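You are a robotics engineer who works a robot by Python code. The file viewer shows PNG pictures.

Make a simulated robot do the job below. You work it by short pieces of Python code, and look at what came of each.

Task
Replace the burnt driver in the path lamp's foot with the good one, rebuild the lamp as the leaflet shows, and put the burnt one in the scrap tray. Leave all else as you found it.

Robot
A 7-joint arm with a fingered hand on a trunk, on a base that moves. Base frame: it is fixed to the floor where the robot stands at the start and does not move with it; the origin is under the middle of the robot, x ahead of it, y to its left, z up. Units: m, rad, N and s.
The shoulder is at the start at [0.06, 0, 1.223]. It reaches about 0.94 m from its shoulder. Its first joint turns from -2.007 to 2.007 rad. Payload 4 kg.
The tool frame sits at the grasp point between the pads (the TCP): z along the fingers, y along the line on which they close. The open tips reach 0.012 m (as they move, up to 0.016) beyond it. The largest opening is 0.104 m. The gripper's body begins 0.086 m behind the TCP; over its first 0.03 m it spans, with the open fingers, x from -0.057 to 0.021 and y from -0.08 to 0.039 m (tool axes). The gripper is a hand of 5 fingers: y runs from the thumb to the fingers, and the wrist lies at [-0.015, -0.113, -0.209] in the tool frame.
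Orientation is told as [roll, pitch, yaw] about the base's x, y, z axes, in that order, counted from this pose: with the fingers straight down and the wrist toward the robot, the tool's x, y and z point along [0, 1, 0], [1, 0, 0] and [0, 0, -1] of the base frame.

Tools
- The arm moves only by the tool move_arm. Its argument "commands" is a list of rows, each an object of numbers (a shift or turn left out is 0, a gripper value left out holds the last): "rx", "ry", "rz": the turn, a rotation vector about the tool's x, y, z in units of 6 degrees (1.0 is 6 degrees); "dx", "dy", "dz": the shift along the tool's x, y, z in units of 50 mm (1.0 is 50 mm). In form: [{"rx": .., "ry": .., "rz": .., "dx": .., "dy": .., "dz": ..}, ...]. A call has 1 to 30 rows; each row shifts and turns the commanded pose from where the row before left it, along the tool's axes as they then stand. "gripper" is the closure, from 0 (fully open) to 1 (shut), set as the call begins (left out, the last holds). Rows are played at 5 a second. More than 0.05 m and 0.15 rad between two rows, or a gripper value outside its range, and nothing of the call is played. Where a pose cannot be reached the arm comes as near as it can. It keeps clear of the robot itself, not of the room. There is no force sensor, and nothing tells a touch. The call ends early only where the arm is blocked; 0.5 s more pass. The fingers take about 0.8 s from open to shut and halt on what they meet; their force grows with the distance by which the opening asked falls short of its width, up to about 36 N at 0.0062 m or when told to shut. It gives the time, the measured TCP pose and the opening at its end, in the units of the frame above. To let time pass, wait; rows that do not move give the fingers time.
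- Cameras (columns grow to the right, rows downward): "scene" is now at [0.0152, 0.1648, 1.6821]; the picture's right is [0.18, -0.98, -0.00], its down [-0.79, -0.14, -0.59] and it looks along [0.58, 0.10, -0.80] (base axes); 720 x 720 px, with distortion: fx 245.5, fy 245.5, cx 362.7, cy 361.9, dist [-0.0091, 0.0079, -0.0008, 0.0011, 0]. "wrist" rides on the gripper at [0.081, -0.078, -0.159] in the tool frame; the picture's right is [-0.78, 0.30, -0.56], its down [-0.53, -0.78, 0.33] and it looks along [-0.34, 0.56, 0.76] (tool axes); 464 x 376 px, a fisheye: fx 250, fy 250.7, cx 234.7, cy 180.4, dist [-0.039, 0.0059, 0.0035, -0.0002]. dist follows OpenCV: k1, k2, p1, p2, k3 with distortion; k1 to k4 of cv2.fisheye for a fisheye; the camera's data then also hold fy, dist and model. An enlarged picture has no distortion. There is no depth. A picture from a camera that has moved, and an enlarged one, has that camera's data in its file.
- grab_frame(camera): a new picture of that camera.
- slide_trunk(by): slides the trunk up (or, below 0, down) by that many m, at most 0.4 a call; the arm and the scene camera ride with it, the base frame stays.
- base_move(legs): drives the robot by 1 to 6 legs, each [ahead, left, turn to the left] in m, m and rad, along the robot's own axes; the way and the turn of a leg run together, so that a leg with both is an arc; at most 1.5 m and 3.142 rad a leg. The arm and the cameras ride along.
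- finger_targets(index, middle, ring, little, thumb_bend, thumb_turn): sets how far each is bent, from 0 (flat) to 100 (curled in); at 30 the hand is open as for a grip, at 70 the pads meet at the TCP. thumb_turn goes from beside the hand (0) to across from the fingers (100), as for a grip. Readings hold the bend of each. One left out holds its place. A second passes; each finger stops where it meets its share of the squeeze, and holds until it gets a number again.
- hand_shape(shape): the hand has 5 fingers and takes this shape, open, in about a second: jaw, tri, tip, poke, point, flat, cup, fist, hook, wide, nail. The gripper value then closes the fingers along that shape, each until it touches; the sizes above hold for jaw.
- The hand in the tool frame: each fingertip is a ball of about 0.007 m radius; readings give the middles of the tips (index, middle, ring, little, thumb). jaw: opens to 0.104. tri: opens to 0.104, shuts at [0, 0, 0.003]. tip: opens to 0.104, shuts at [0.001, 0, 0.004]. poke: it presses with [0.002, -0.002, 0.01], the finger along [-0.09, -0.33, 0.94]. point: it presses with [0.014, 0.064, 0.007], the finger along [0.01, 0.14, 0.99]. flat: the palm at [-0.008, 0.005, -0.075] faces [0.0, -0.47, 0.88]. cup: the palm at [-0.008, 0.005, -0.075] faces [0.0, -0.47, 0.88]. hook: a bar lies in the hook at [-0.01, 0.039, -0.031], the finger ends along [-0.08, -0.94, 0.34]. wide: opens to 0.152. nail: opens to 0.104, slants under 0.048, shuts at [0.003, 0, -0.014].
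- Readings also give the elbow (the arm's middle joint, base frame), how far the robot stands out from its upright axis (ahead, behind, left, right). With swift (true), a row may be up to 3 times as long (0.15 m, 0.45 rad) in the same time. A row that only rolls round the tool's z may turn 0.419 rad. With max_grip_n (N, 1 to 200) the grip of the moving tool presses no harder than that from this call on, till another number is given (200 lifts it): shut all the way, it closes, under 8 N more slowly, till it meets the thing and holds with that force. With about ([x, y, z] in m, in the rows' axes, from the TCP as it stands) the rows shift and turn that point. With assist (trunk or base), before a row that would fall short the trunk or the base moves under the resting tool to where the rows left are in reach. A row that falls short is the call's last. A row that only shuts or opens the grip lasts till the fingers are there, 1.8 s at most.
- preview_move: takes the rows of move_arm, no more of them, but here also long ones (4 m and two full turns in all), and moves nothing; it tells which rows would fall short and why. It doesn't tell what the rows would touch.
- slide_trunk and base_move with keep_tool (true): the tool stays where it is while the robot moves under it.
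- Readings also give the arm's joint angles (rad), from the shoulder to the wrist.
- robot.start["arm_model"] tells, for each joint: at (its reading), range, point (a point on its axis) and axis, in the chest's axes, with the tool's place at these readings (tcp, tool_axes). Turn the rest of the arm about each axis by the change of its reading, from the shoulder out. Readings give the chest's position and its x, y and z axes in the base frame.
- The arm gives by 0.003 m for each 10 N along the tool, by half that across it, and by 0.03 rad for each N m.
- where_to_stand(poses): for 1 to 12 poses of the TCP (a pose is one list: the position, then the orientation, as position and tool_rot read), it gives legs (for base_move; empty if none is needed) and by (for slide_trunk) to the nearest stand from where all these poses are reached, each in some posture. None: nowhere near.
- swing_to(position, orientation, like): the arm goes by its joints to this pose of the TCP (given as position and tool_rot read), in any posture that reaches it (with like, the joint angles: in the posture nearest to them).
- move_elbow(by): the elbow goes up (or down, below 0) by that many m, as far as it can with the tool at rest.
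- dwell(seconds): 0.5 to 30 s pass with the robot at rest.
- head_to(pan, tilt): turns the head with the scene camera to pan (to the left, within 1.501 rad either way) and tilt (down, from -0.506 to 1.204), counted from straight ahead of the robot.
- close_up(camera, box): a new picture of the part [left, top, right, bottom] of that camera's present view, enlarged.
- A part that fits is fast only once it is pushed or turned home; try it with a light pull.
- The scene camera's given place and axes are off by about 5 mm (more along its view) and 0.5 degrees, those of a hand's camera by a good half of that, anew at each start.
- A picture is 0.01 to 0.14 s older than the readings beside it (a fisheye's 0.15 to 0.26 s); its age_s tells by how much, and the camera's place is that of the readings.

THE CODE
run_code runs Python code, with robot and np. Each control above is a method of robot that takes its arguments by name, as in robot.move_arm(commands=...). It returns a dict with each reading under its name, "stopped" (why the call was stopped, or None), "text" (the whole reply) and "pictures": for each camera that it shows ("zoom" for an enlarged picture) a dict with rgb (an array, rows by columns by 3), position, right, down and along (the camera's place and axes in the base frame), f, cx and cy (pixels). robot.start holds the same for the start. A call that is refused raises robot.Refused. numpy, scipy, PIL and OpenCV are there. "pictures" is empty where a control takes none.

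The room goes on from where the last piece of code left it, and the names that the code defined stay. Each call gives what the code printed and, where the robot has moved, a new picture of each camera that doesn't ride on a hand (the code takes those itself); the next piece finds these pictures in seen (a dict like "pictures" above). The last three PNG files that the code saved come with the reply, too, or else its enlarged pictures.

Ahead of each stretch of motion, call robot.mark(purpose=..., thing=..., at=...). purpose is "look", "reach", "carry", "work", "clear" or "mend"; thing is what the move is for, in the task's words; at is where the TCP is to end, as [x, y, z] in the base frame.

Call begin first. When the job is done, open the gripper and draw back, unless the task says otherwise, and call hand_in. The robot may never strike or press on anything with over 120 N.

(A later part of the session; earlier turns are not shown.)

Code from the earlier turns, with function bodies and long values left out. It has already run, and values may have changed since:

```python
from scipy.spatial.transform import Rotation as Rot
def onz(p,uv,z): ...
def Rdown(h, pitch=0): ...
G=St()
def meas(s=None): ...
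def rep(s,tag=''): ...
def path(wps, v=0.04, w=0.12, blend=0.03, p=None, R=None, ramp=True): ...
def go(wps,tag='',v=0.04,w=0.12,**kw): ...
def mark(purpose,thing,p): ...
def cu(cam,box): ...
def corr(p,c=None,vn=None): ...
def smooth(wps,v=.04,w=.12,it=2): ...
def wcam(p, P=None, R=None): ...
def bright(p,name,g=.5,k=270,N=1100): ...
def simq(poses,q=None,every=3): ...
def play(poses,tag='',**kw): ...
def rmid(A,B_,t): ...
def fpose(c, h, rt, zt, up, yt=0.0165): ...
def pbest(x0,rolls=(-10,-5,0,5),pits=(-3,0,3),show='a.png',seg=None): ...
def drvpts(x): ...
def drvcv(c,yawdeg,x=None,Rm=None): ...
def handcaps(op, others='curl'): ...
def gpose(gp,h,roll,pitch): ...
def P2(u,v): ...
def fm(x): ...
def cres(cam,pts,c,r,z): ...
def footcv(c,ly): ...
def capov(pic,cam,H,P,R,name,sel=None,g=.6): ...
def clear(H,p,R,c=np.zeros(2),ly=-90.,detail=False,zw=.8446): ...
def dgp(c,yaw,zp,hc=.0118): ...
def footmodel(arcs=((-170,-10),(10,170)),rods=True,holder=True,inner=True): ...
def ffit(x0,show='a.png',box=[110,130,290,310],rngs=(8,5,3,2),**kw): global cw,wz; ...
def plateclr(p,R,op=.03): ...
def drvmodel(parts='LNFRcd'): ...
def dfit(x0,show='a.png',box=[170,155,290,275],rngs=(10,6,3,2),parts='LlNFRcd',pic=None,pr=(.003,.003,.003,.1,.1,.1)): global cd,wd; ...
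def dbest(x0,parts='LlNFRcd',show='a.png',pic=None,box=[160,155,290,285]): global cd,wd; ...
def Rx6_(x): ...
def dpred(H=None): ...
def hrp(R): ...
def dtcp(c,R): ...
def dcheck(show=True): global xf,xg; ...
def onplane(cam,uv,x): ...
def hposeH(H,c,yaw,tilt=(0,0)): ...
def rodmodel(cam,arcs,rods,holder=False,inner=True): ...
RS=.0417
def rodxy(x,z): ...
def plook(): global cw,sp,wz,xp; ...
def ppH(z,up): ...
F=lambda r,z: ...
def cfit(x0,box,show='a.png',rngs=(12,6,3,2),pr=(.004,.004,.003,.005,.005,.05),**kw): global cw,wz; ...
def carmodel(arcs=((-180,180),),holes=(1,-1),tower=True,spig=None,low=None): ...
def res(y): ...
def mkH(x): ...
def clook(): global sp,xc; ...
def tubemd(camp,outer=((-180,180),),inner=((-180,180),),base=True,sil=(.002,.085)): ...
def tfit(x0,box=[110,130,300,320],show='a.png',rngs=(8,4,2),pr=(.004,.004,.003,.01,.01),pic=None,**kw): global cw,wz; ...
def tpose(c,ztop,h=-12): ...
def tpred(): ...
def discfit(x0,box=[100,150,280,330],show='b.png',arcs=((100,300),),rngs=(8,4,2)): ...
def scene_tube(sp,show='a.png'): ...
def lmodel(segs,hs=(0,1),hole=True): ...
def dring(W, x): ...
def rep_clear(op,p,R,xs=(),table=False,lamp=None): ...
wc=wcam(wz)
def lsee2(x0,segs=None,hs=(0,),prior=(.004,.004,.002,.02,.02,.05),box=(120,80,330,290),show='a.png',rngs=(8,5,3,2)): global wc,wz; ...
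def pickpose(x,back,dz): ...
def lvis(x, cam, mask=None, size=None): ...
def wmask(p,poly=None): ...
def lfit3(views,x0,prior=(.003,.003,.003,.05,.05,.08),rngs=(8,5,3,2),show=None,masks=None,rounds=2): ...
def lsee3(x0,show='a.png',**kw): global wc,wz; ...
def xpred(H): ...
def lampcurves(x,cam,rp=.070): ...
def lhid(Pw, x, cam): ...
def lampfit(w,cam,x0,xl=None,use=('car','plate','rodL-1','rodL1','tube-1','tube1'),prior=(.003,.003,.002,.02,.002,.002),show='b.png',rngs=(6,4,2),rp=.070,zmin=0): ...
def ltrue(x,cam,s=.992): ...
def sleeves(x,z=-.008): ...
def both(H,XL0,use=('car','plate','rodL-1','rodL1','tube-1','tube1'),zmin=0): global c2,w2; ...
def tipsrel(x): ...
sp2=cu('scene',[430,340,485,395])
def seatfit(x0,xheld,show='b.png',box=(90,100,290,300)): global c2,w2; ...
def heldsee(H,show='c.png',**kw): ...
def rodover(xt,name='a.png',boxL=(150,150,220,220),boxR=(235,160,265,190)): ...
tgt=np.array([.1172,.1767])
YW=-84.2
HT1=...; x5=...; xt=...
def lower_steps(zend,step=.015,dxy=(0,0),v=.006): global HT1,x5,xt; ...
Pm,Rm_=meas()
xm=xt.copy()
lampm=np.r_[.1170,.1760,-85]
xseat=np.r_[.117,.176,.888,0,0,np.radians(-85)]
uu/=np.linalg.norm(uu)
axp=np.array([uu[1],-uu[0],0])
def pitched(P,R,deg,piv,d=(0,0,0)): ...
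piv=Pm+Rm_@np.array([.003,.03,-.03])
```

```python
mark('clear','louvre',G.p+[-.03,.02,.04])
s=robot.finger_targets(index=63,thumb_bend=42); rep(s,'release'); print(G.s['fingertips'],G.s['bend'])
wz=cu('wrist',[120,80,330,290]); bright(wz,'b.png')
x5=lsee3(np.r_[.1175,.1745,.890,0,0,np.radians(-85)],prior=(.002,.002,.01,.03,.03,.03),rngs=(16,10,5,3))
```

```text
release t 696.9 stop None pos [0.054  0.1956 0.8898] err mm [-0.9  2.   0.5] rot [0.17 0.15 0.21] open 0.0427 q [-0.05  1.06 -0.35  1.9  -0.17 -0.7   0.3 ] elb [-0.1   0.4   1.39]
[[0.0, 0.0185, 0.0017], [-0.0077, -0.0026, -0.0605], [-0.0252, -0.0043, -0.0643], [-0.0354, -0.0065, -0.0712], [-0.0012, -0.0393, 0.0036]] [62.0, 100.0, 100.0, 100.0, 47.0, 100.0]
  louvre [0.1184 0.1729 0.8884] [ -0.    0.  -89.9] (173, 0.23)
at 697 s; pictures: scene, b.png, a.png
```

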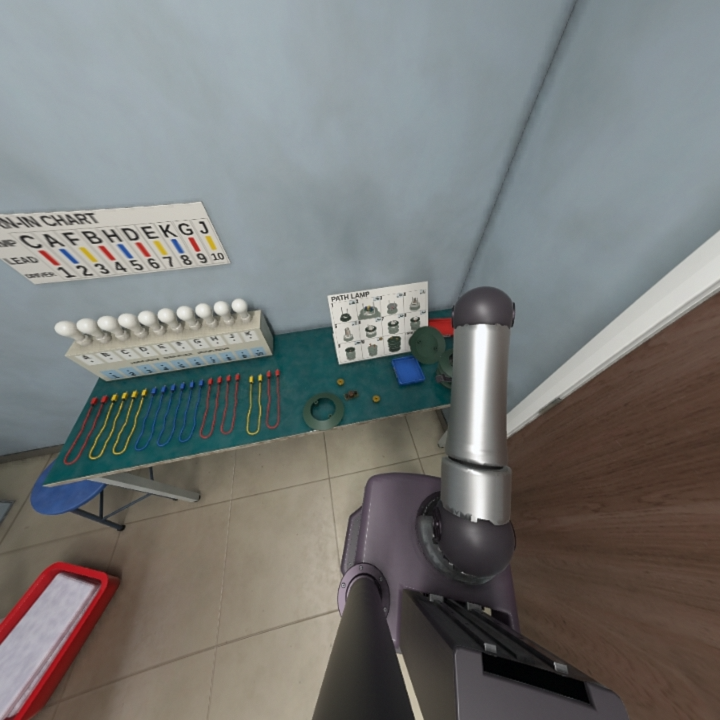

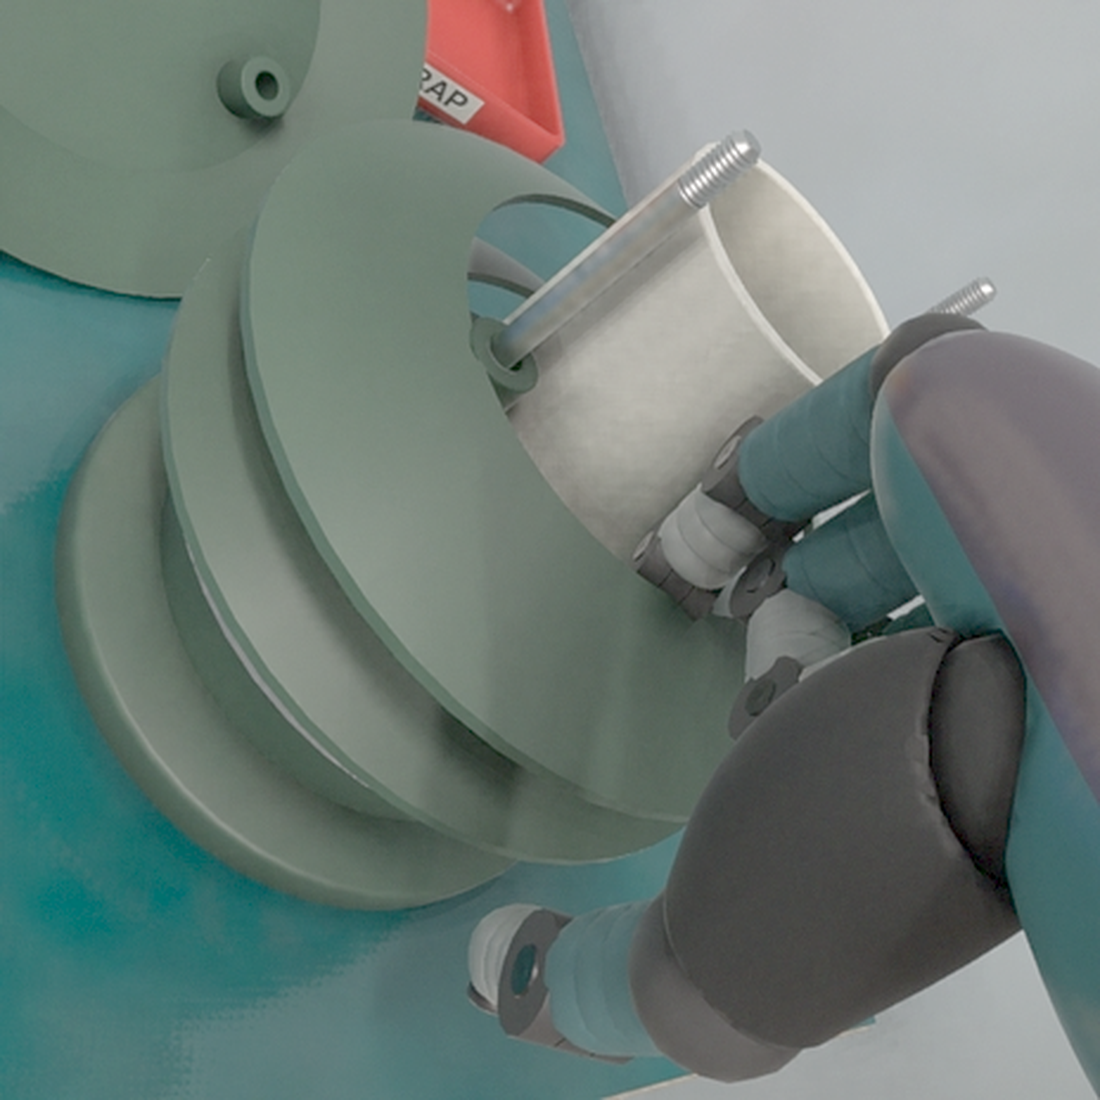

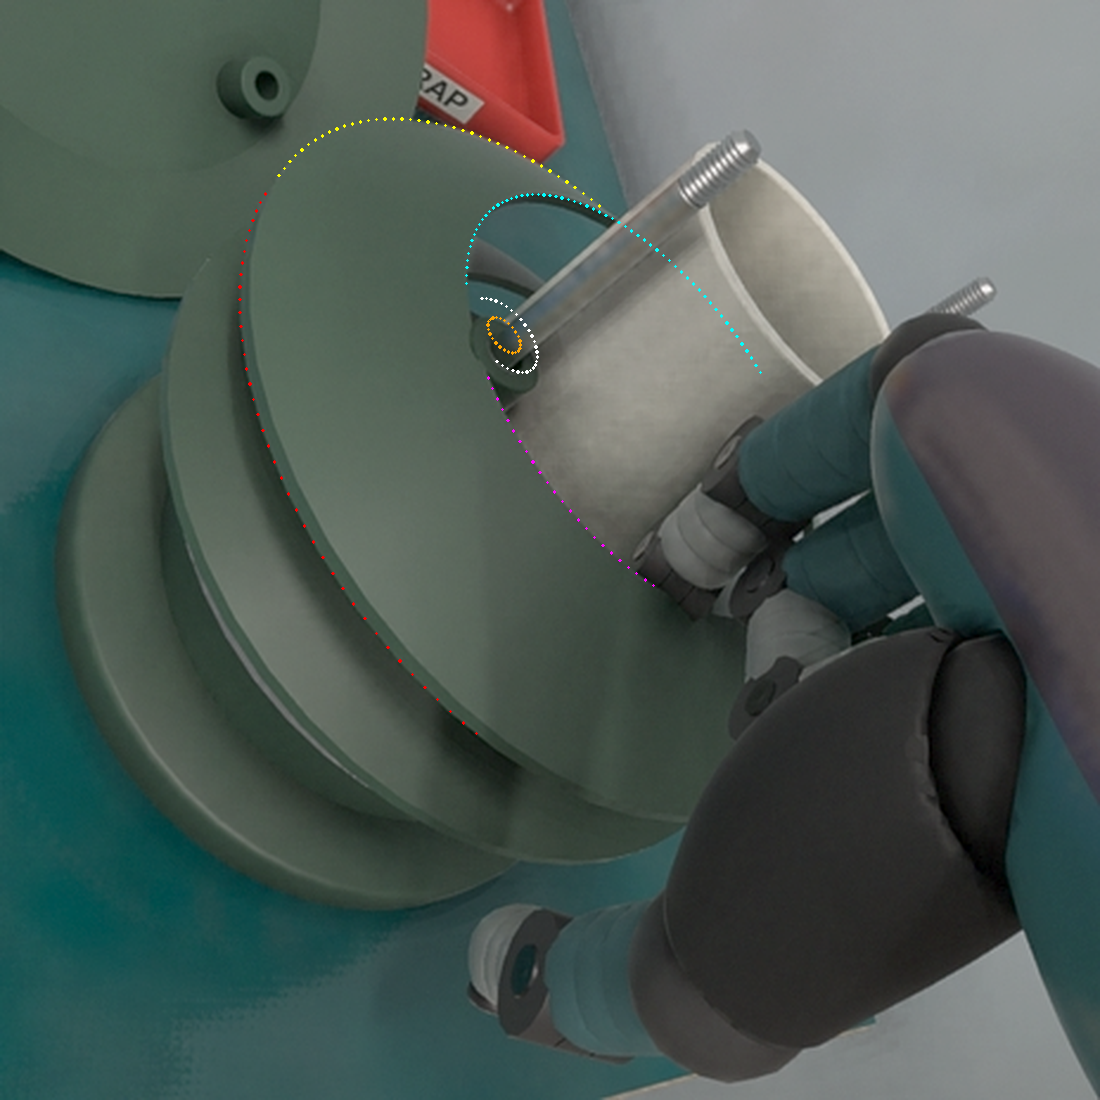

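```python
sp=cu('scene',[298,383,352,437]); c=corr(sp)
u1=onz(c,[ (560/1100)*sp['rgb'].shape[1],(520/1100)*sp['rgb'].shape[1]],.82); print(u1)
bright(sp,'b.png')
best=[]
for yaw in(25,35,45):
    try:
        x=lfit3([(sp,c)],np.r_[.073,.729,.805,0,0,np.radians(yaw)],prior=(.006,.006,.004,.05,.05,.1),rngs=(24,16,10,5,3),show=['a.png'] if yaw==35 else None); best.append(x)
    except Exception as e: print(e)
```

```text
[0.0736 0.7287 0.82  ]
  louvre [0.0742 0.7381 0.8022] [ 0.  -0.5 33.9] (401, 0.41)
  louvre [0.0742 0.7381 0.8023] [ 0.  -0.5 33.9] (401, 0.41)
  louvre [0.0742 0.7381 0.8022] [ 0.  -0.5 33.9] (401, 0.41)
at 697 s; pictures: b.png, a.png
```

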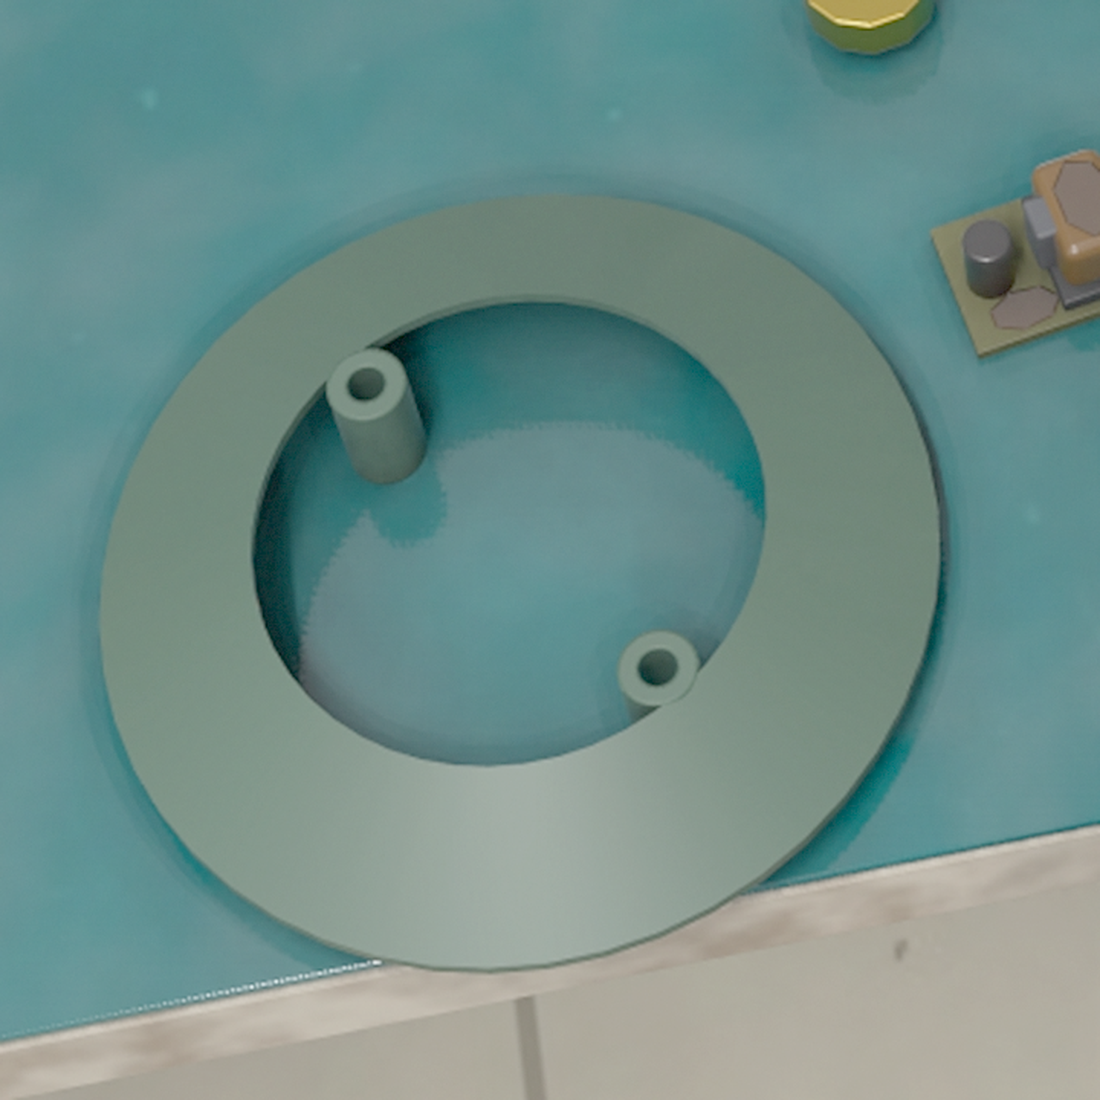

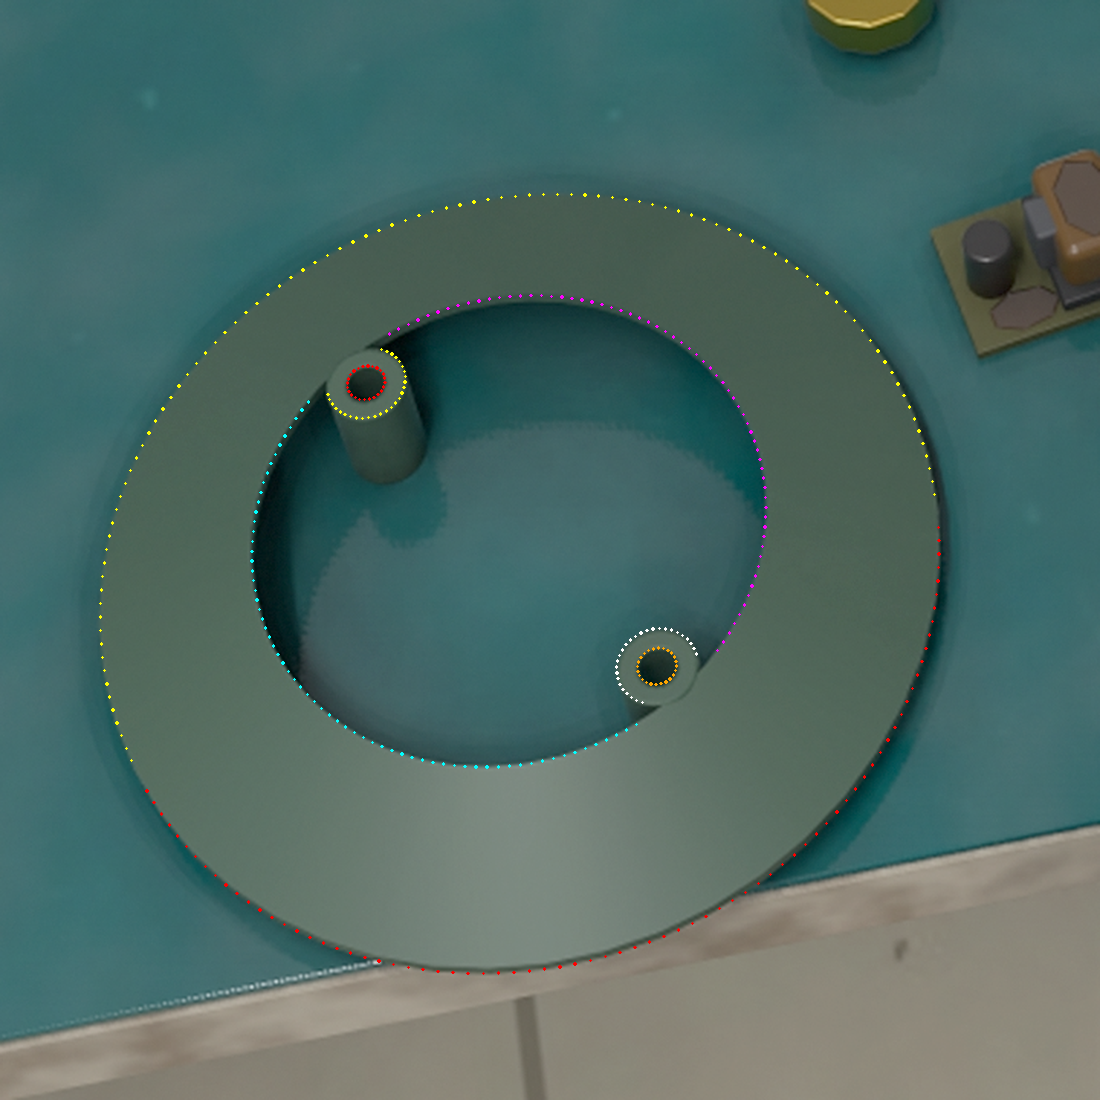

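```python
XL=ltrue(best[1],c,(.811-c['position'][2])/(best[1][2]-c['position'][2])); XL[3:5]=0; print(XL)
ITIP=np.array([0,.059,.003])
def sweep_pose(x,ang,h,a=.0355,t=-.0122,z=.8135,pitch=-18):
    ns=sleeves(x)[0][:2]; u=np.array([np.cos(np.radians(ang)),np.sin(np.radians(ang))]); v=np.array([-u[1],u[0]])
    tip=np.r_[ns+(RS+a)*u+t*v,z]; R=Rdown(h,pitch); return tip-R@ITIP,R
def lrot(x,ang):
    ns=sleeves(x)[0][:2]; y=x.copy(); y[:2]=ns+RS*np.array([np.cos(np.radians(ang)),np.sin(np.radians(ang))]); y[5]=np.radians(ang); return y
y0=np.degrees(XL[5])
for ang,h in((y0,-55),(55,-46),(78,-36),(98,-27)):
    P,R=sweep_pose(XL,ang,h); print(ang,np.round(lrot(XL,ang)[:2],4),np.round(P,3),rep_clear(.104,P,R,[lrot(XL,ang)],True))
Pin,Rin=sweep_pose(XL,y0,-55,a=.026,t=-.019); print(rep_clear(.104,Pin,Rin,[XL],True),rep_clear(.104,Pin+[0,0,.018],Rin,[XL],True))
# withdrawal
Pm,Rm_=G.p.copy(),G.R.copy(); piv=Pm+Rm_@np.array([.003,.03,-.03])
W1=pitched(Pm,Rm_,11,piv,np.array([0,0,.003])-.0005*uu); W2=(W1[0]+[0,0,.021],W1[1]); W3=(W2[0]+[-.014,.008,.016],W1[1])
for P,R in(W1,(W1[0]+[0,0,.01],W1[1]),W2,W3): print(rep_clear(.022,P+(meas()[0]-G.p),R,[xseat],lamp=lampm))
ps_a=smooth([W1+(.004,),W2+(.008,),W3+(.018,),(W3[0]+[-.02,.03,.008],W1[1],.035)],w=.07,it=1)
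Ph=Pin+[0,0,.04]
psb=path([(ps_a[-1][0]+[-.005,.12,.003],rmid(W1[1],Rin,.15),.05),(Ph+[-.01,-.08,.035],rmid(W1[1],Rin,.85),.06),(Ph+[0,0,.012],Rin,.04),(Ph,Rin,.015)],w=.12,p=ps_a[-1][0],R=ps_a[-1][1])
q=simq(ps_a+psb,every=3)
q=simq(path([(Pin,Rin)]+[sweep_pose(XL,a_,-55+28*(a_-y0)/(98-y0)) for a_ in np.linspace(y0,98,5)],v=.012,p=Ph,R=Rin),q,every=3)
xe=lrot(XL,98); xv=xe.copy(); xv[5]=np.radians(-80.5)
q=simq(path([pickpose(xv,.0075,.04),pickpose(xv,.003,.003)],v=.015,p=sweep_pose(XL,98,-27)[0],R=sweep_pose(XL,98,-27)[1]),q,every=2)
```

```text
[0.0698 0.7375 0.811  0.     0.     0.5914]
33.88591674953172 [0.0698 0.7375] [0.074 0.792 0.835] {'ring0': 'itip -1.1 ttip 36.3 m1 18.4', 'table': 'itip 2.1 ttip 39.1 m1 45.3'}
55 [0.0591 0.7484] [0.051 0.81  0.835] {'ring0': 'itip -1.1 ttip 41.3 m1 17.5', 'table': 'itip 2.1 ttip 39.1 m1 45.3'}
78 [0.0439 0.7551] [0.019 0.82  0.835] {'ring0': 'itip -1.1 ttip 47.2 m1 16.9', 'table': 'itip 2.1 ttip 45.7 m1 45.3'}
98 [0.0294 0.7556] [-0.013  0.817  0.835] {'ring0': 'itip -1.1 ttip 52.2 m1 16.6', 'table': 'itip 2.1 ttip 69.7 m1 45.3'}
{'ring0': 'i2 3.5 ttip 31.6 m1 22.8', 'table': 'itip 2.1 ttip 39.1 m1 45.3'} {'ring0': 'itip 8.8 ttip 47.5 m1 38.5', 'table': 'itip 20.1 ttip 57.1 m1 63.3'}
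{'ring0': 'itip -0.1 ttip -2.9 m2 12.8', 'tube': 'i2 4.5 ttip 37.2 m1 12.1', 'plate': 'itip 33.8 ttip 22.0 m2 62.6', 'rods': 'i1 32.8 ttip 57.9 palm 37.0'}
{'ring0': 'itip -0.2 ttip -6.2 m2 21.6', 'tube': 'i2 4.5 ttip 37.2 m1 12.1', 'plate': 'itip 43.8 ttip 32.0 m2 72.2', 'rods': 'i1 32.8 ttip 57.9 palm 39.6'}
{'ring0': 'itip 2.1 ttip -3.0 m2 31.3', 'tube': 'i2 4.5 ttip 37.2 m1 13.1', 'plate': 'itip 54.8 ttip 43.0 m2 82.9', 'rods': 'i1 32.8 ttip 57.9 palm 44.3'}
{'ring0': 'itip 16.7 ttip 18.6 m2 52.7', 'tube': 'i2 20.3 ttip 53.1 m1 33.5', 'plate': 'itip 71.1 ttip 61.2 m2 100.5', 'rods': 'i1 42.4 ttip 70.2 m1 55.7'}
0 [0.056 0.193 0.889] [-0.04  1.09 -0.35  1.89 -0.15 -0.75  0.3 ] 0.0 elb [-0.09  0.4   1.39] wr [-0.09  0.28  1.06]
3 [0.061 0.192 0.894] [-0.03  1.14 -0.34  1.92 -0.09 -0.98  0.3 ] 0.0 elb [-0.09  0.4   1.37] wr [-0.11  0.29  1.04]
6 [0.05  0.201 0.92 ] [-0.04  1.06 -0.35  2.   -0.11 -0.98  0.29] 0.0 elb [-0.1   0.4   1.39] wr [-0.12  0.29  1.06]
9 [0.027 0.253 0.934] [-0.13  0.98 -0.32  2.16 -0.   -1.03  0.25] 0.0 elb [-0.1   0.43  1.42] wr [-0.14  0.35  1.08]
12 [0.028 0.401 0.933] [-0.5   0.85 -0.18  2.25  0.58 -0.78  0.1 ] 0.0 elb [-0.12  0.54  1.45] wr [-0.11  0.49  1.11]
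15 [0.046 0.568 0.92 ] [-0.73  0.82  0.02  2.01  1.56 -0.59 -0.5 ] 0.0 elb [-0.15  0.59  1.46] wr [-0.05  0.64  1.13]
18 [0.063 0.723 0.903] [-0.71  0.98  0.34  1.63  2.08 -0.82 -0.86] 0.0 elb [-0.11  0.6   1.42] wr [0.01 0.76 1.13]
21 [0.07  0.781 0.875] [-0.74  1.12  0.4   1.43  2.17 -0.88 -0.9 ] 0.0 elb [-0.09  0.62  1.37] wr [0.03 0.81 1.11]
0 [0.07  0.781 0.869] [-0.75  1.13  0.4   1.42  2.16 -0.87 -0.9 ] 0.0 elb [-0.09  0.62  1.37] wr [0.03 0.81 1.1 ]
3 [0.07  0.781 0.835] [-0.76  1.21  0.37  1.38  2.14 -0.83 -0.87] 0.0 elb [-0.08  0.63  1.35] wr [0.03 0.81 1.07]
6 [0.058 0.806 0.835] [-0.8   1.21  0.38  1.38  2.1  -0.82 -0.91] 0.0 elb [-0.09  0.64  1.34] wr [0.02 0.83 1.07]
9 [0.026 0.818 0.835] [-0.84  1.18  0.38  1.48  2.02 -0.75 -0.94] 0.0 elb [-0.1   0.65  1.36] wr [-0.02  0.83  1.07]
12 [-0.007  0.818  0.835] [-0.87  1.14  0.36  1.6   1.92 -0.67 -0.93] 0.0 elb [-0.11  0.66  1.37] wr [-0.05  0.83  1.07]
13 [-0.013  0.817  0.835] [-0.88  1.13  0.36  1.62  1.9  -0.66 -0.93] 0.0 elb [-0.11  0.66  1.37] wr [-0.06  0.82  1.07]
0 [-0.015  0.813  0.835] [-0.93  1.12  0.32  1.64  1.86 -0.68 -0.85] 0.0 elb [-0.12  0.67  1.38] wr [-0.07  0.83  1.07]
2 [-0.022  0.795  0.837] [-1.11  1.12  0.21  1.7   1.72 -0.81 -0.61] 0.0 elb [-0.15  0.72  1.37] wr [-0.12  0.84  1.05]
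4 [-0.03   0.777  0.839] [-1.27  1.18  0.14  1.72  1.67 -1.   -0.45] 0.0 elb [-0.18  0.76  1.36] wr [-0.17  0.85  1.02]
6 [-0.032  0.768  0.825] [-1.34  1.26  0.1   1.68  1.66 -1.09 -0.38] 0.0 elb [-0.19  0.78  1.33] wr [-0.18  0.85  0.99]
8 [-0.03   0.767  0.803] [-1.34  1.33  0.1   1.64  1.65 -1.08 -0.36] 0.0 elb [-0.19  0.78  1.31] wr [-0.18  0.85  0.96]
at 697 s; pictures: none, as the robot has not moved
```

```python
W1=pitched(Pm,Rm_,11,piv,np.array([0,0,.002])+.0012*uu); W2=(W1[0]+[0,0,.022],W1[1]); W3=(W2[0]+[-.014,.008,.016],W1[1])
ps_a=smooth([W1+(.004,),W2+(.008,),W3+(.018,),(W3[0]+[-.02,.03,.008],W1[1],.035)],w=.07,it=1)
play(ps_a,'withdraw')
mark('reach','louvre',sweep_pose(XL,y0,-55)[0])
psb=smooth([(G.p+[-.005,.12,.003],rmid(W1[1],Rin,.15),.05),(Ph+[-.01,-.08,.035],rmid(W1[1],Rin,.85),.06),(Ph+[0,0,.012],Rin,.04),(Ph,Rin,.015)],w=.12)
play(psb,'to L3',gripper=0.0)
print(G.s['fingertips'])
wz=cu('wrist',[130,60,340,270]); wc=wcam(wz)
HM2=np.array([[560,330],[700,230],[900,230],[1100,300],[1100,1100],[600,1100],[620,700],[560,520]],np.float32)
xw=lfit3([(wz,wc)],XL,masks=[wmask(wz,HM2)],prior=(.004,.004,.002,.01,.01,.05),rngs=(12,8,5,3),show=['a.png'])
sp2=cu('scene',[430,340,485,395]); bright(sp2,'b.png')
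```

```text
withdraw t 699.4 stop None pos [0.0283 0.2316 0.9339] err mm [-0.8  2.4  0.2] rot [0.05 0.13 0.14] open 0.0462 q [-0.09  1.   -0.35  2.13 -0.07 -1.04  0.28] elb [-0.11  0.42  1.41]
Traceback (most recent call last):
  File "code334", line 6, in <module>
    play(psb,'to L3',gripper=0.0)
    ~~~~^^^^^^^^^^^^^^^^^^^^^^^^^
  File "code168", line 9, in play
    chk(); return _play(poses,tag,**kw)
                  ~~~~~^^^^^^^^^^^^^^^^
  File "code18", line 6, in play
    s=robot.move_arm(commands=rows,**kw);G.p,G.R=ch[-1];rep(s,tag);kw.pop('gripper',None)
Refused: row 4 steps farther than a row can; nothing moved
at 699 s; pictures: scene
```

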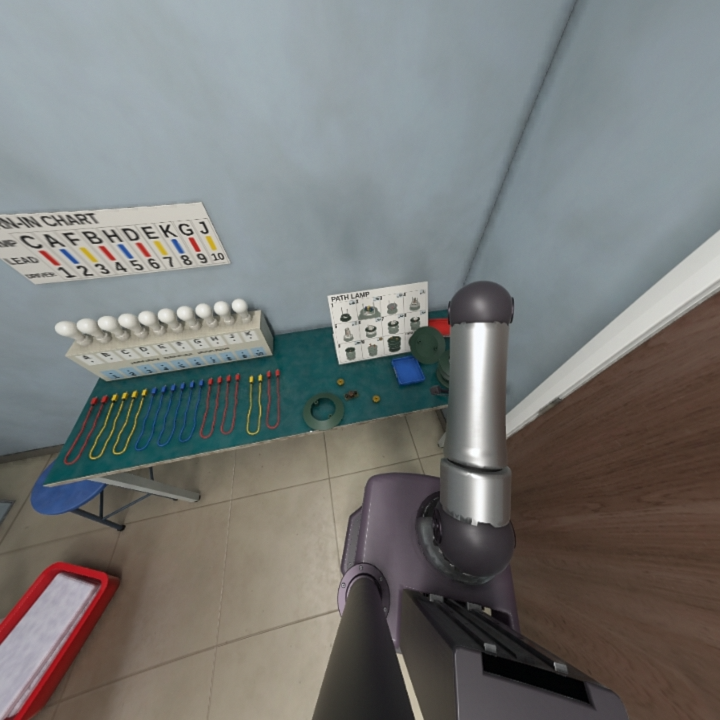

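```python
psb=smooth([(G.p+[-.005,.12,.003],rmid(W1[1],Rin,.15),.047),(Ph+[-.01,-.08,.035],rmid(W1[1],Rin,.85),.047),(Ph+[0,0,.012],Rin,.04),(Ph,Rin,.015)],w=.12)
play(psb,'to L3',gripper=0.0)
print(G.s['fingertips'])
wz=cu('wrist',[130,60,340,270]); wc=wcam(wz)
HM2=np.array([[560,330],[700,230],[900,230],[1100,300],[1100,1100],[600,1100],[620,700],[560,520]],np.float32)
xw=lfit3([(wz,wc)],XL,masks=[wmask(wz,HM2)],prior=(.004,.004,.002,.01,.01,.05),rngs=(12,8,5,3),show=['a.png'])
sp2=cu('scene',[430,340,485,395]); bright(sp2,'b.png')
```

```text
to L3 t 703.6 stop None pos [0.0714 0.7808 0.8739] err mm [ 1.1 -0.6 -0.7] rot [0.12 0.22 0.02] open 0.099 q [-0.82  1.09  0.28  1.43  2.3  -0.82 -0.97] elb [-0.1   0.64  1.38]
[[-0.0006, 0.0586, 0.002], [-0.0084, -0.0042, -0.0475], [-0.0249, -0.007, -0.0551], [-0.0354, -0.009, -0.0624], [0.0001, -0.0592, 0.0018]]
  louvre [0.069  0.7394 0.8084] [-0.1  0.1 34.4] (202, 0.24)
at 704 s; pictures: scene, a.png, b.png
```

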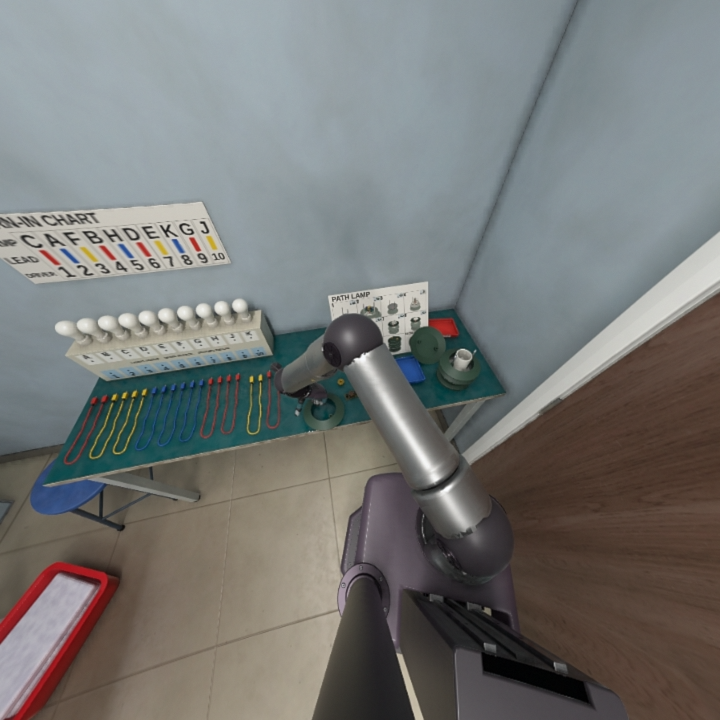

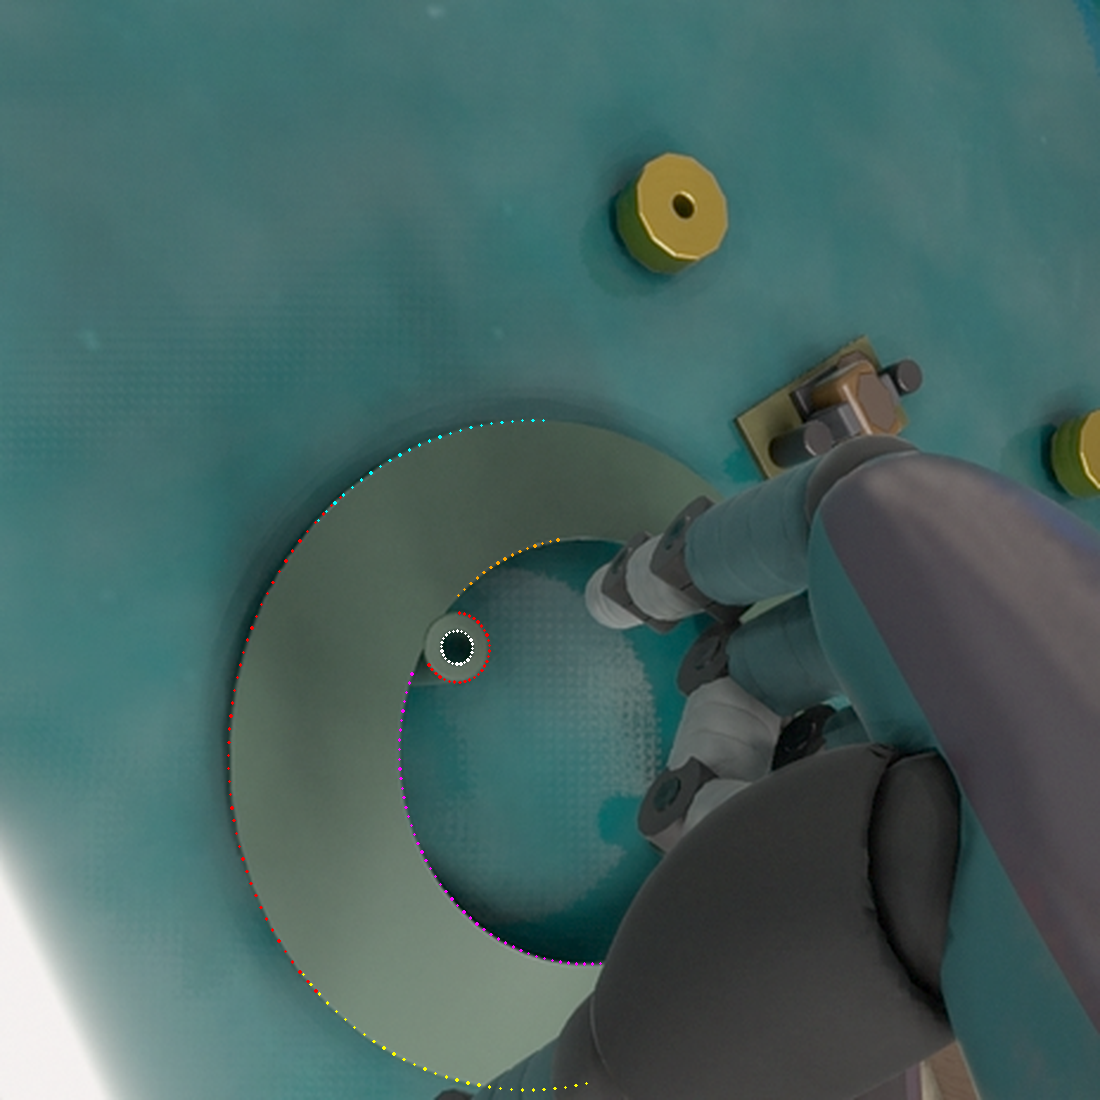

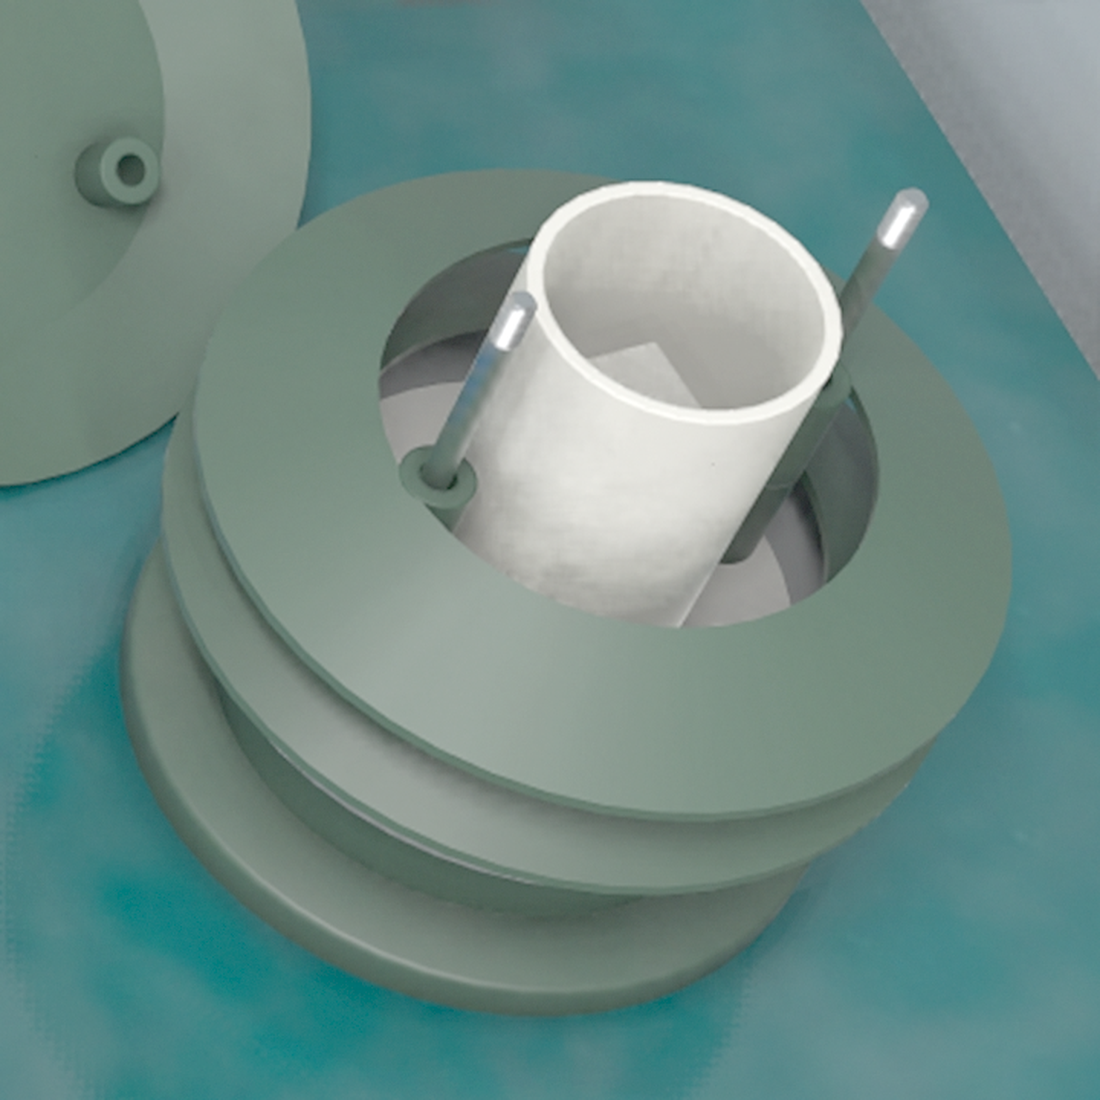

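```python
XL=ltrue(xw,wc); XL[3:5]=0; y0=np.degrees(XL[5]); print(XL)
hh=lambda a_:-55+28*(a_-y0)/(98-y0)
Pin,Rin=sweep_pose(XL,y0,-55,a=.026,t=-.019)
mark('work','louvre',sweep_pose(XL,97,-27)[0])
ps=path([(Pin+[0,0,.002],Rin,.012),sweep_pose(XL,y0,-55)+(.005,)]+[sweep_pose(XL,a_,hh(a_))+(.008,) for a_ in np.linspace(y0,74,6)[1:]],w=.1)
play(ps,'sweep')
wz=cu('wrist',[130,60,340,270]); wc=wcam(wz)
xw=lfit3([(wz,wc)],lrot(XL,74),masks=[wmask(wz,HM2)],prior=(.006,.006,.002,.05,.05,.08),rngs=(16,10,5,3),show=['a.png']); print(lrot(XL,74))
```

```text
[0.0694 0.7403 0.8103 0.     0.     0.6009]
sweep t 707.1 stop None pos [0.0226 0.8218 0.8373] err mm [-1.7  0.6  2.7] rot [ 0.01  0.27 -0.14] open 0.0911 q [-0.92  1.15  0.27  1.49  2.15 -0.69 -1.  ] elb [-0.11  0.67  1.37]
  louvre [0.0625 0.7584 0.809 ] [ 0.1  2.3 73.6] (87, 0.21)
[0.0465 0.7568 0.8103 0.     0.     1.2915]
at 708 s; pictures: scene, a.png
```

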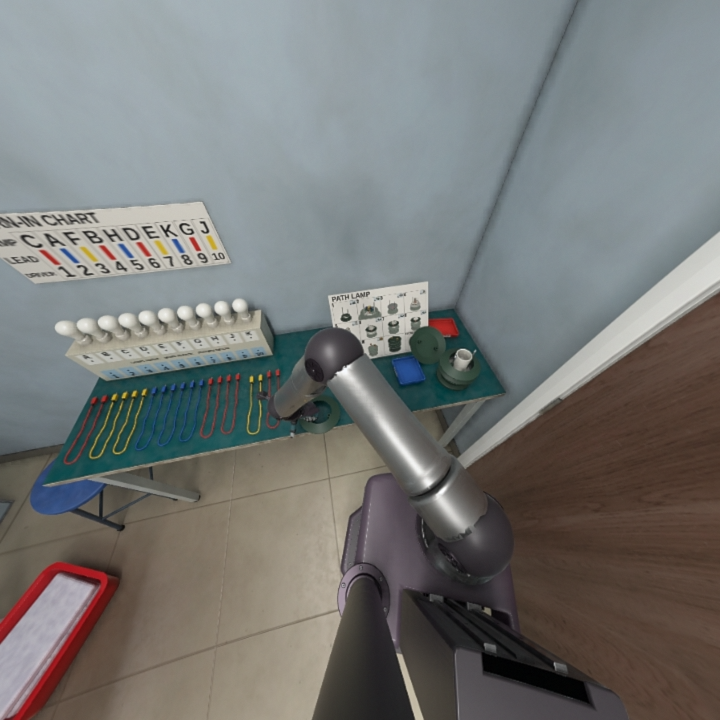

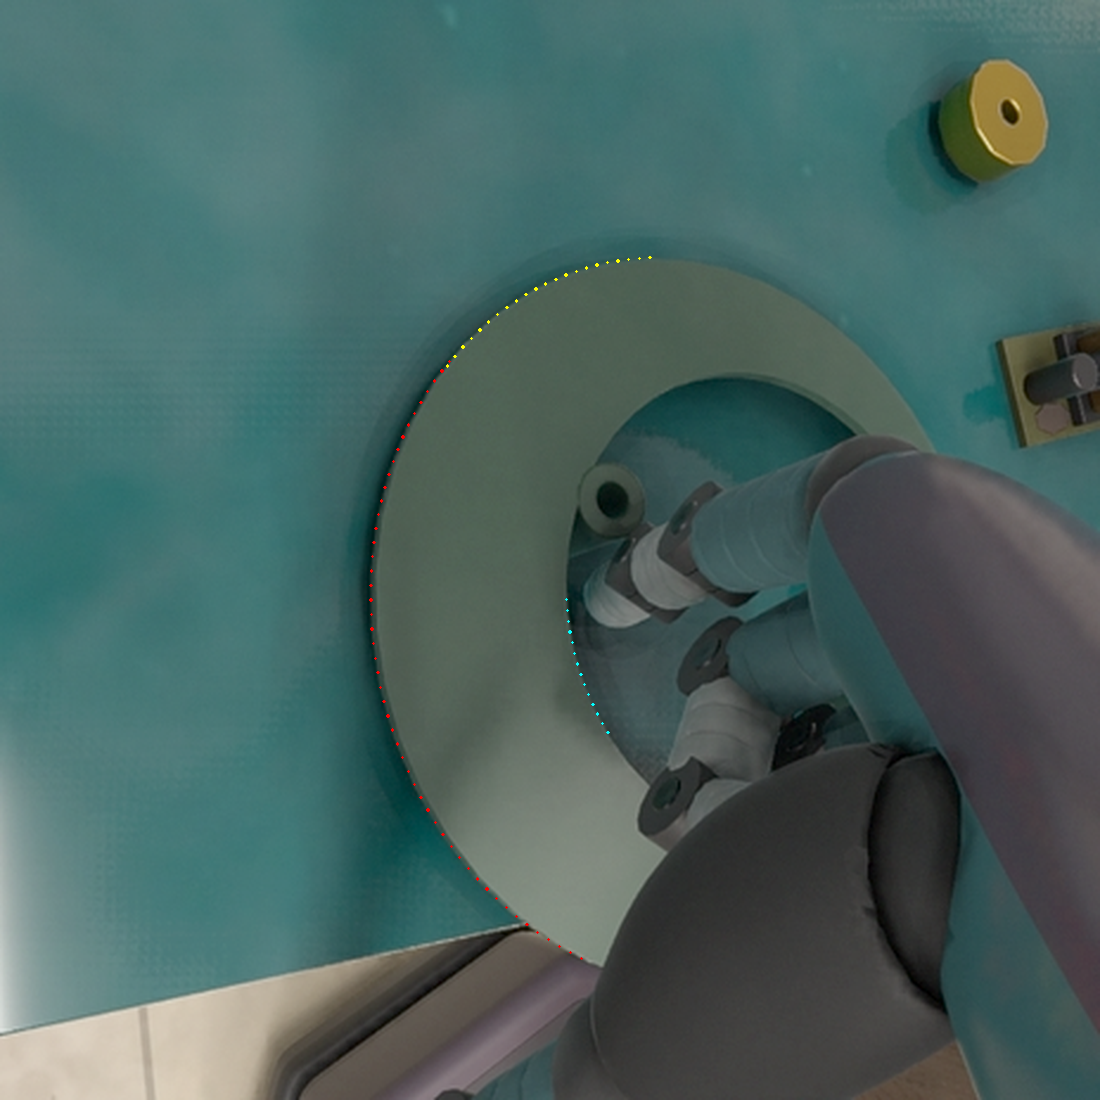

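```python
HM3=np.array([[570,560],[640,520],[700,470],[810,440],[900,420],[1100,480],[1100,1100],[540,1100],[590,950],[640,850],[620,780],[660,650],[580,640]],np.float32)
s_=wz['rgb'].shape[1]/1100
hp=onz(wc,[612*s_,499*s_],.830); print(hp,np.degrees(np.arctan2(hp[1]-xw[1],hp[0]-xw[0])))
x0=xw.copy(); x0[5]=np.arctan2(hp[1]-xw[1],hp[0]-xw[0]); x0[3:5]=0
xw=lfit3([(wz,wc)],x0,masks=[wmask(wz,HM3)],prior=(.004,.004,.002,.03,.03,.08),rngs=(10,5,3),show=['a.png'])
XL=ltrue(xw,wc); print(np.round(sleeves(XL),4),G.s['fingertips'],G.s['bend'],G.p+G.R@np.array(G.s['fingertips'][0]))
sp=cu('scene',[292,388,346,442]); bright(sp,'b.png')
```

```text
[0.0851 0.7949 0.83  ] 58.263549684208115
  louvre [0.0627 0.7581 0.8066] [ 1.3  1.6 58.2] (194, 0.23)
[[0.0404 0.724  0.8001]
 [0.0844 0.7949 0.8005]] [[0.0005, 0.0583, 0.0019], [-0.0084, -0.0042, -0.0475], [-0.0249, -0.007, -0.0551], [-0.0354, -0.009, -0.0624], [0.0001, -0.0592, 0.0018]] [31.0, 93.0, 95.0, 96.0, 34.0, 97.0] [0.0681 0.7881 0.8148]
at 710 s; pictures: a.png, b.png
```

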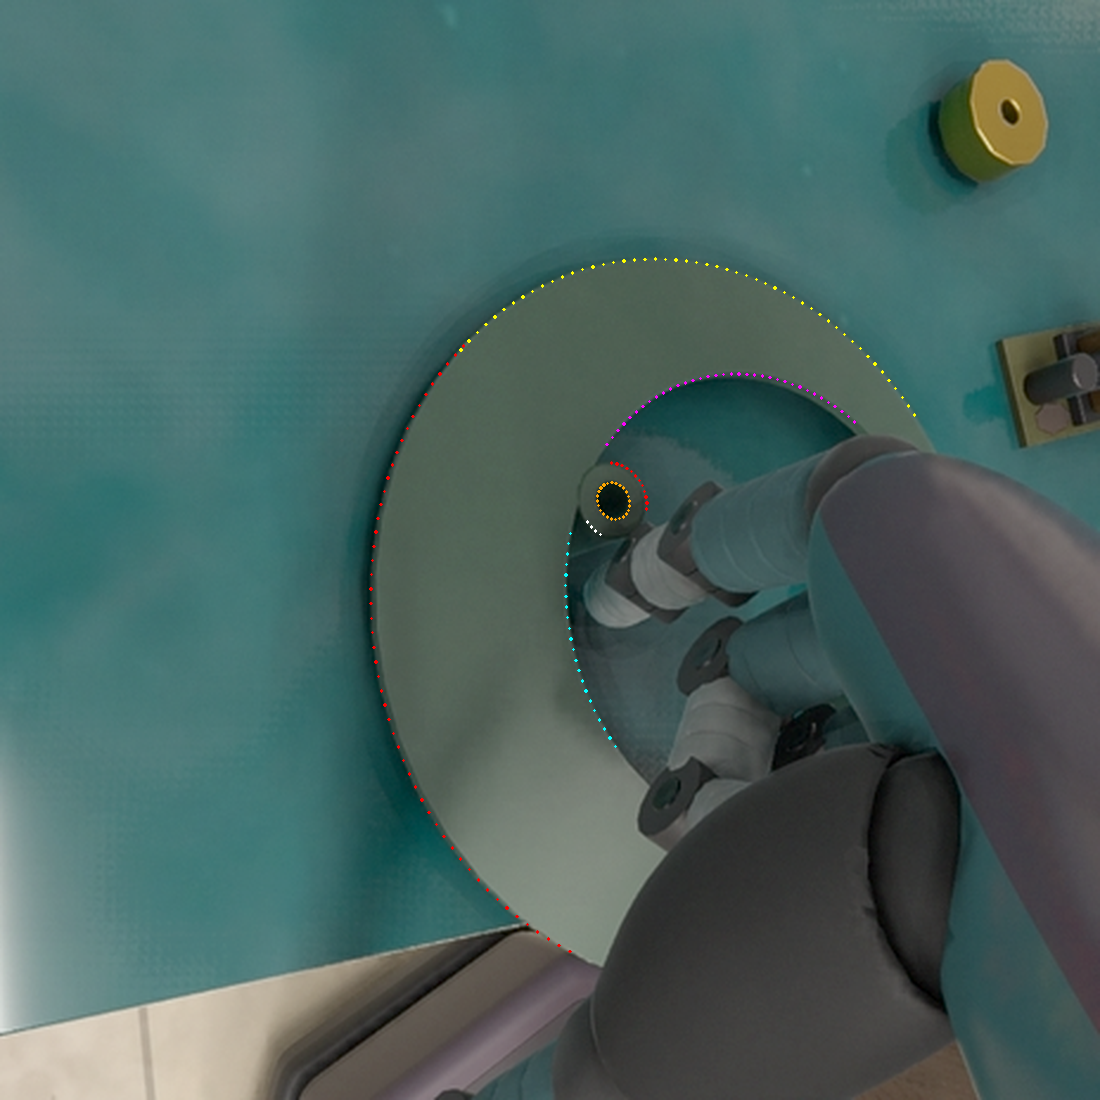

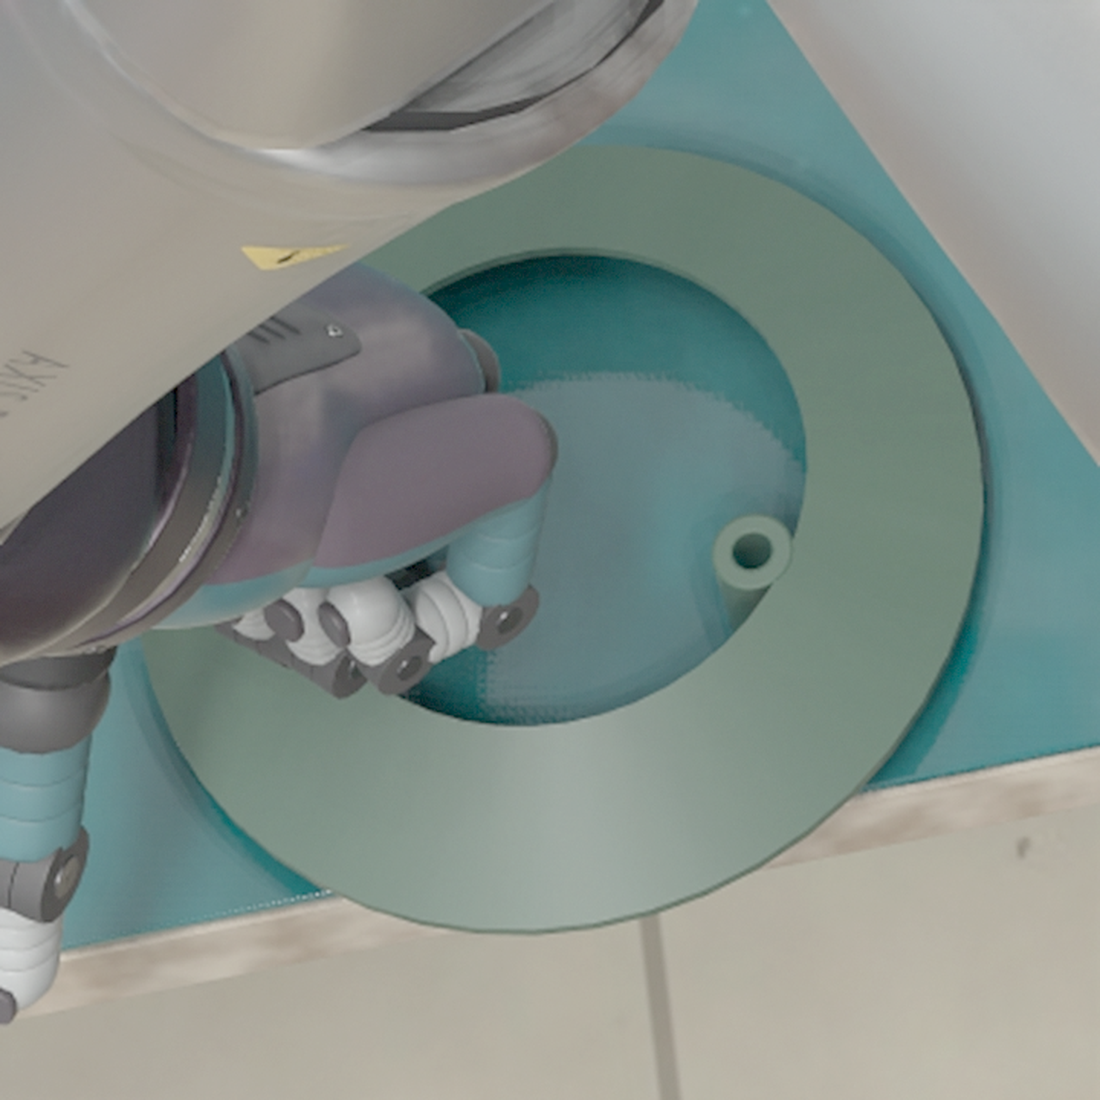

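```python
XL[3:5]=0; XL[2]=.809; y0=np.degrees(XL[5])
def pull_pose(x,ang,h,phi=66,r=.0437,z=.8165,pitch=-18):
    y=lrot(x,ang); a=np.radians(ang+phi); tip=np.r_[y[:2]+r*np.array([np.cos(a),np.sin(a)]),z]; R=Rdown(h,pitch); return tip-R@ITIP,R
hh=lambda a_:-42+17*(a_-y0)/(103-y0)
for a_ in(y0,80,103): 
    P,R=pull_pose(XL,a_,hh(a_)); print(np.round(lrot(XL,a_)[:2],4),np.round(P,3),rep_clear(.104,P,R,[lrot(XL,a_)],True))
mark('work','louvre',pull_pose(XL,103,-25)[0])
ps=path([pull_pose(XL,y0,hh(y0),phi=55,r=.036)+(.008,),pull_pose(XL,y0,hh(y0))+(.005,)]+[pull_pose(XL,a_,hh(a_))+(.007,) for a_ in np.linspace(y0,85,4)[1:]],w=.1)
play(ps,'pull')
wz=cu('wrist',[130,60,340,270]); wc=wcam(wz)
xw=lfit3([(wz,wc)],lrot(XL,82),masks=[wmask(wz,HM3)],prior=(.006,.006,.002,.05,.05,.15),rngs=(16,10,5,3),show=['a.png']); print(lrot(XL,85),np.round(sleeves(ltrue(xw,wc)),4))
```

```text
[0.0626 0.7593] [-0.003  0.832  0.838] {'ring0': 'itip -0.3 ttip 77.9 m1 24.4', 'table': 'itip 5.1 ttip 58.4 m1 48.3'}
[0.0478 0.7649] [-0.034  0.82   0.838] {'ring0': 'itip -0.0 ttip 78.7 m1 25.1', 'table': 'itip 5.1 ttip 86.5 m1 48.6'}
[0.0312 0.7645] [-0.062  0.796  0.838] {'ring0': 'itip 0.2 ttip 77.9 m1 25.7', 'table': 'itip 8.7 ttip 114.5 m1 55.3'}
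pull t 712.9 stop None pos [-0.0412  0.8171  0.8396] err mm [-0.4  1.5  2. ] rot [-0.01  0.4   0.15] open 0.0914 q [-1.02  1.06  0.22  1.7   2.05 -0.58 -0.86] elb [-0.15  0.69  1.39]
  louvre [0.0449 0.7671 0.8076] [-0.5 -2.3 78.9] (260, 0.22)
[0.0442 0.7654 0.809  0.     0.     1.4835] [[0.0367 0.7271 0.8014]
 [0.0528 0.809  0.8012]]
at 714 s; pictures: scene, a.png
```

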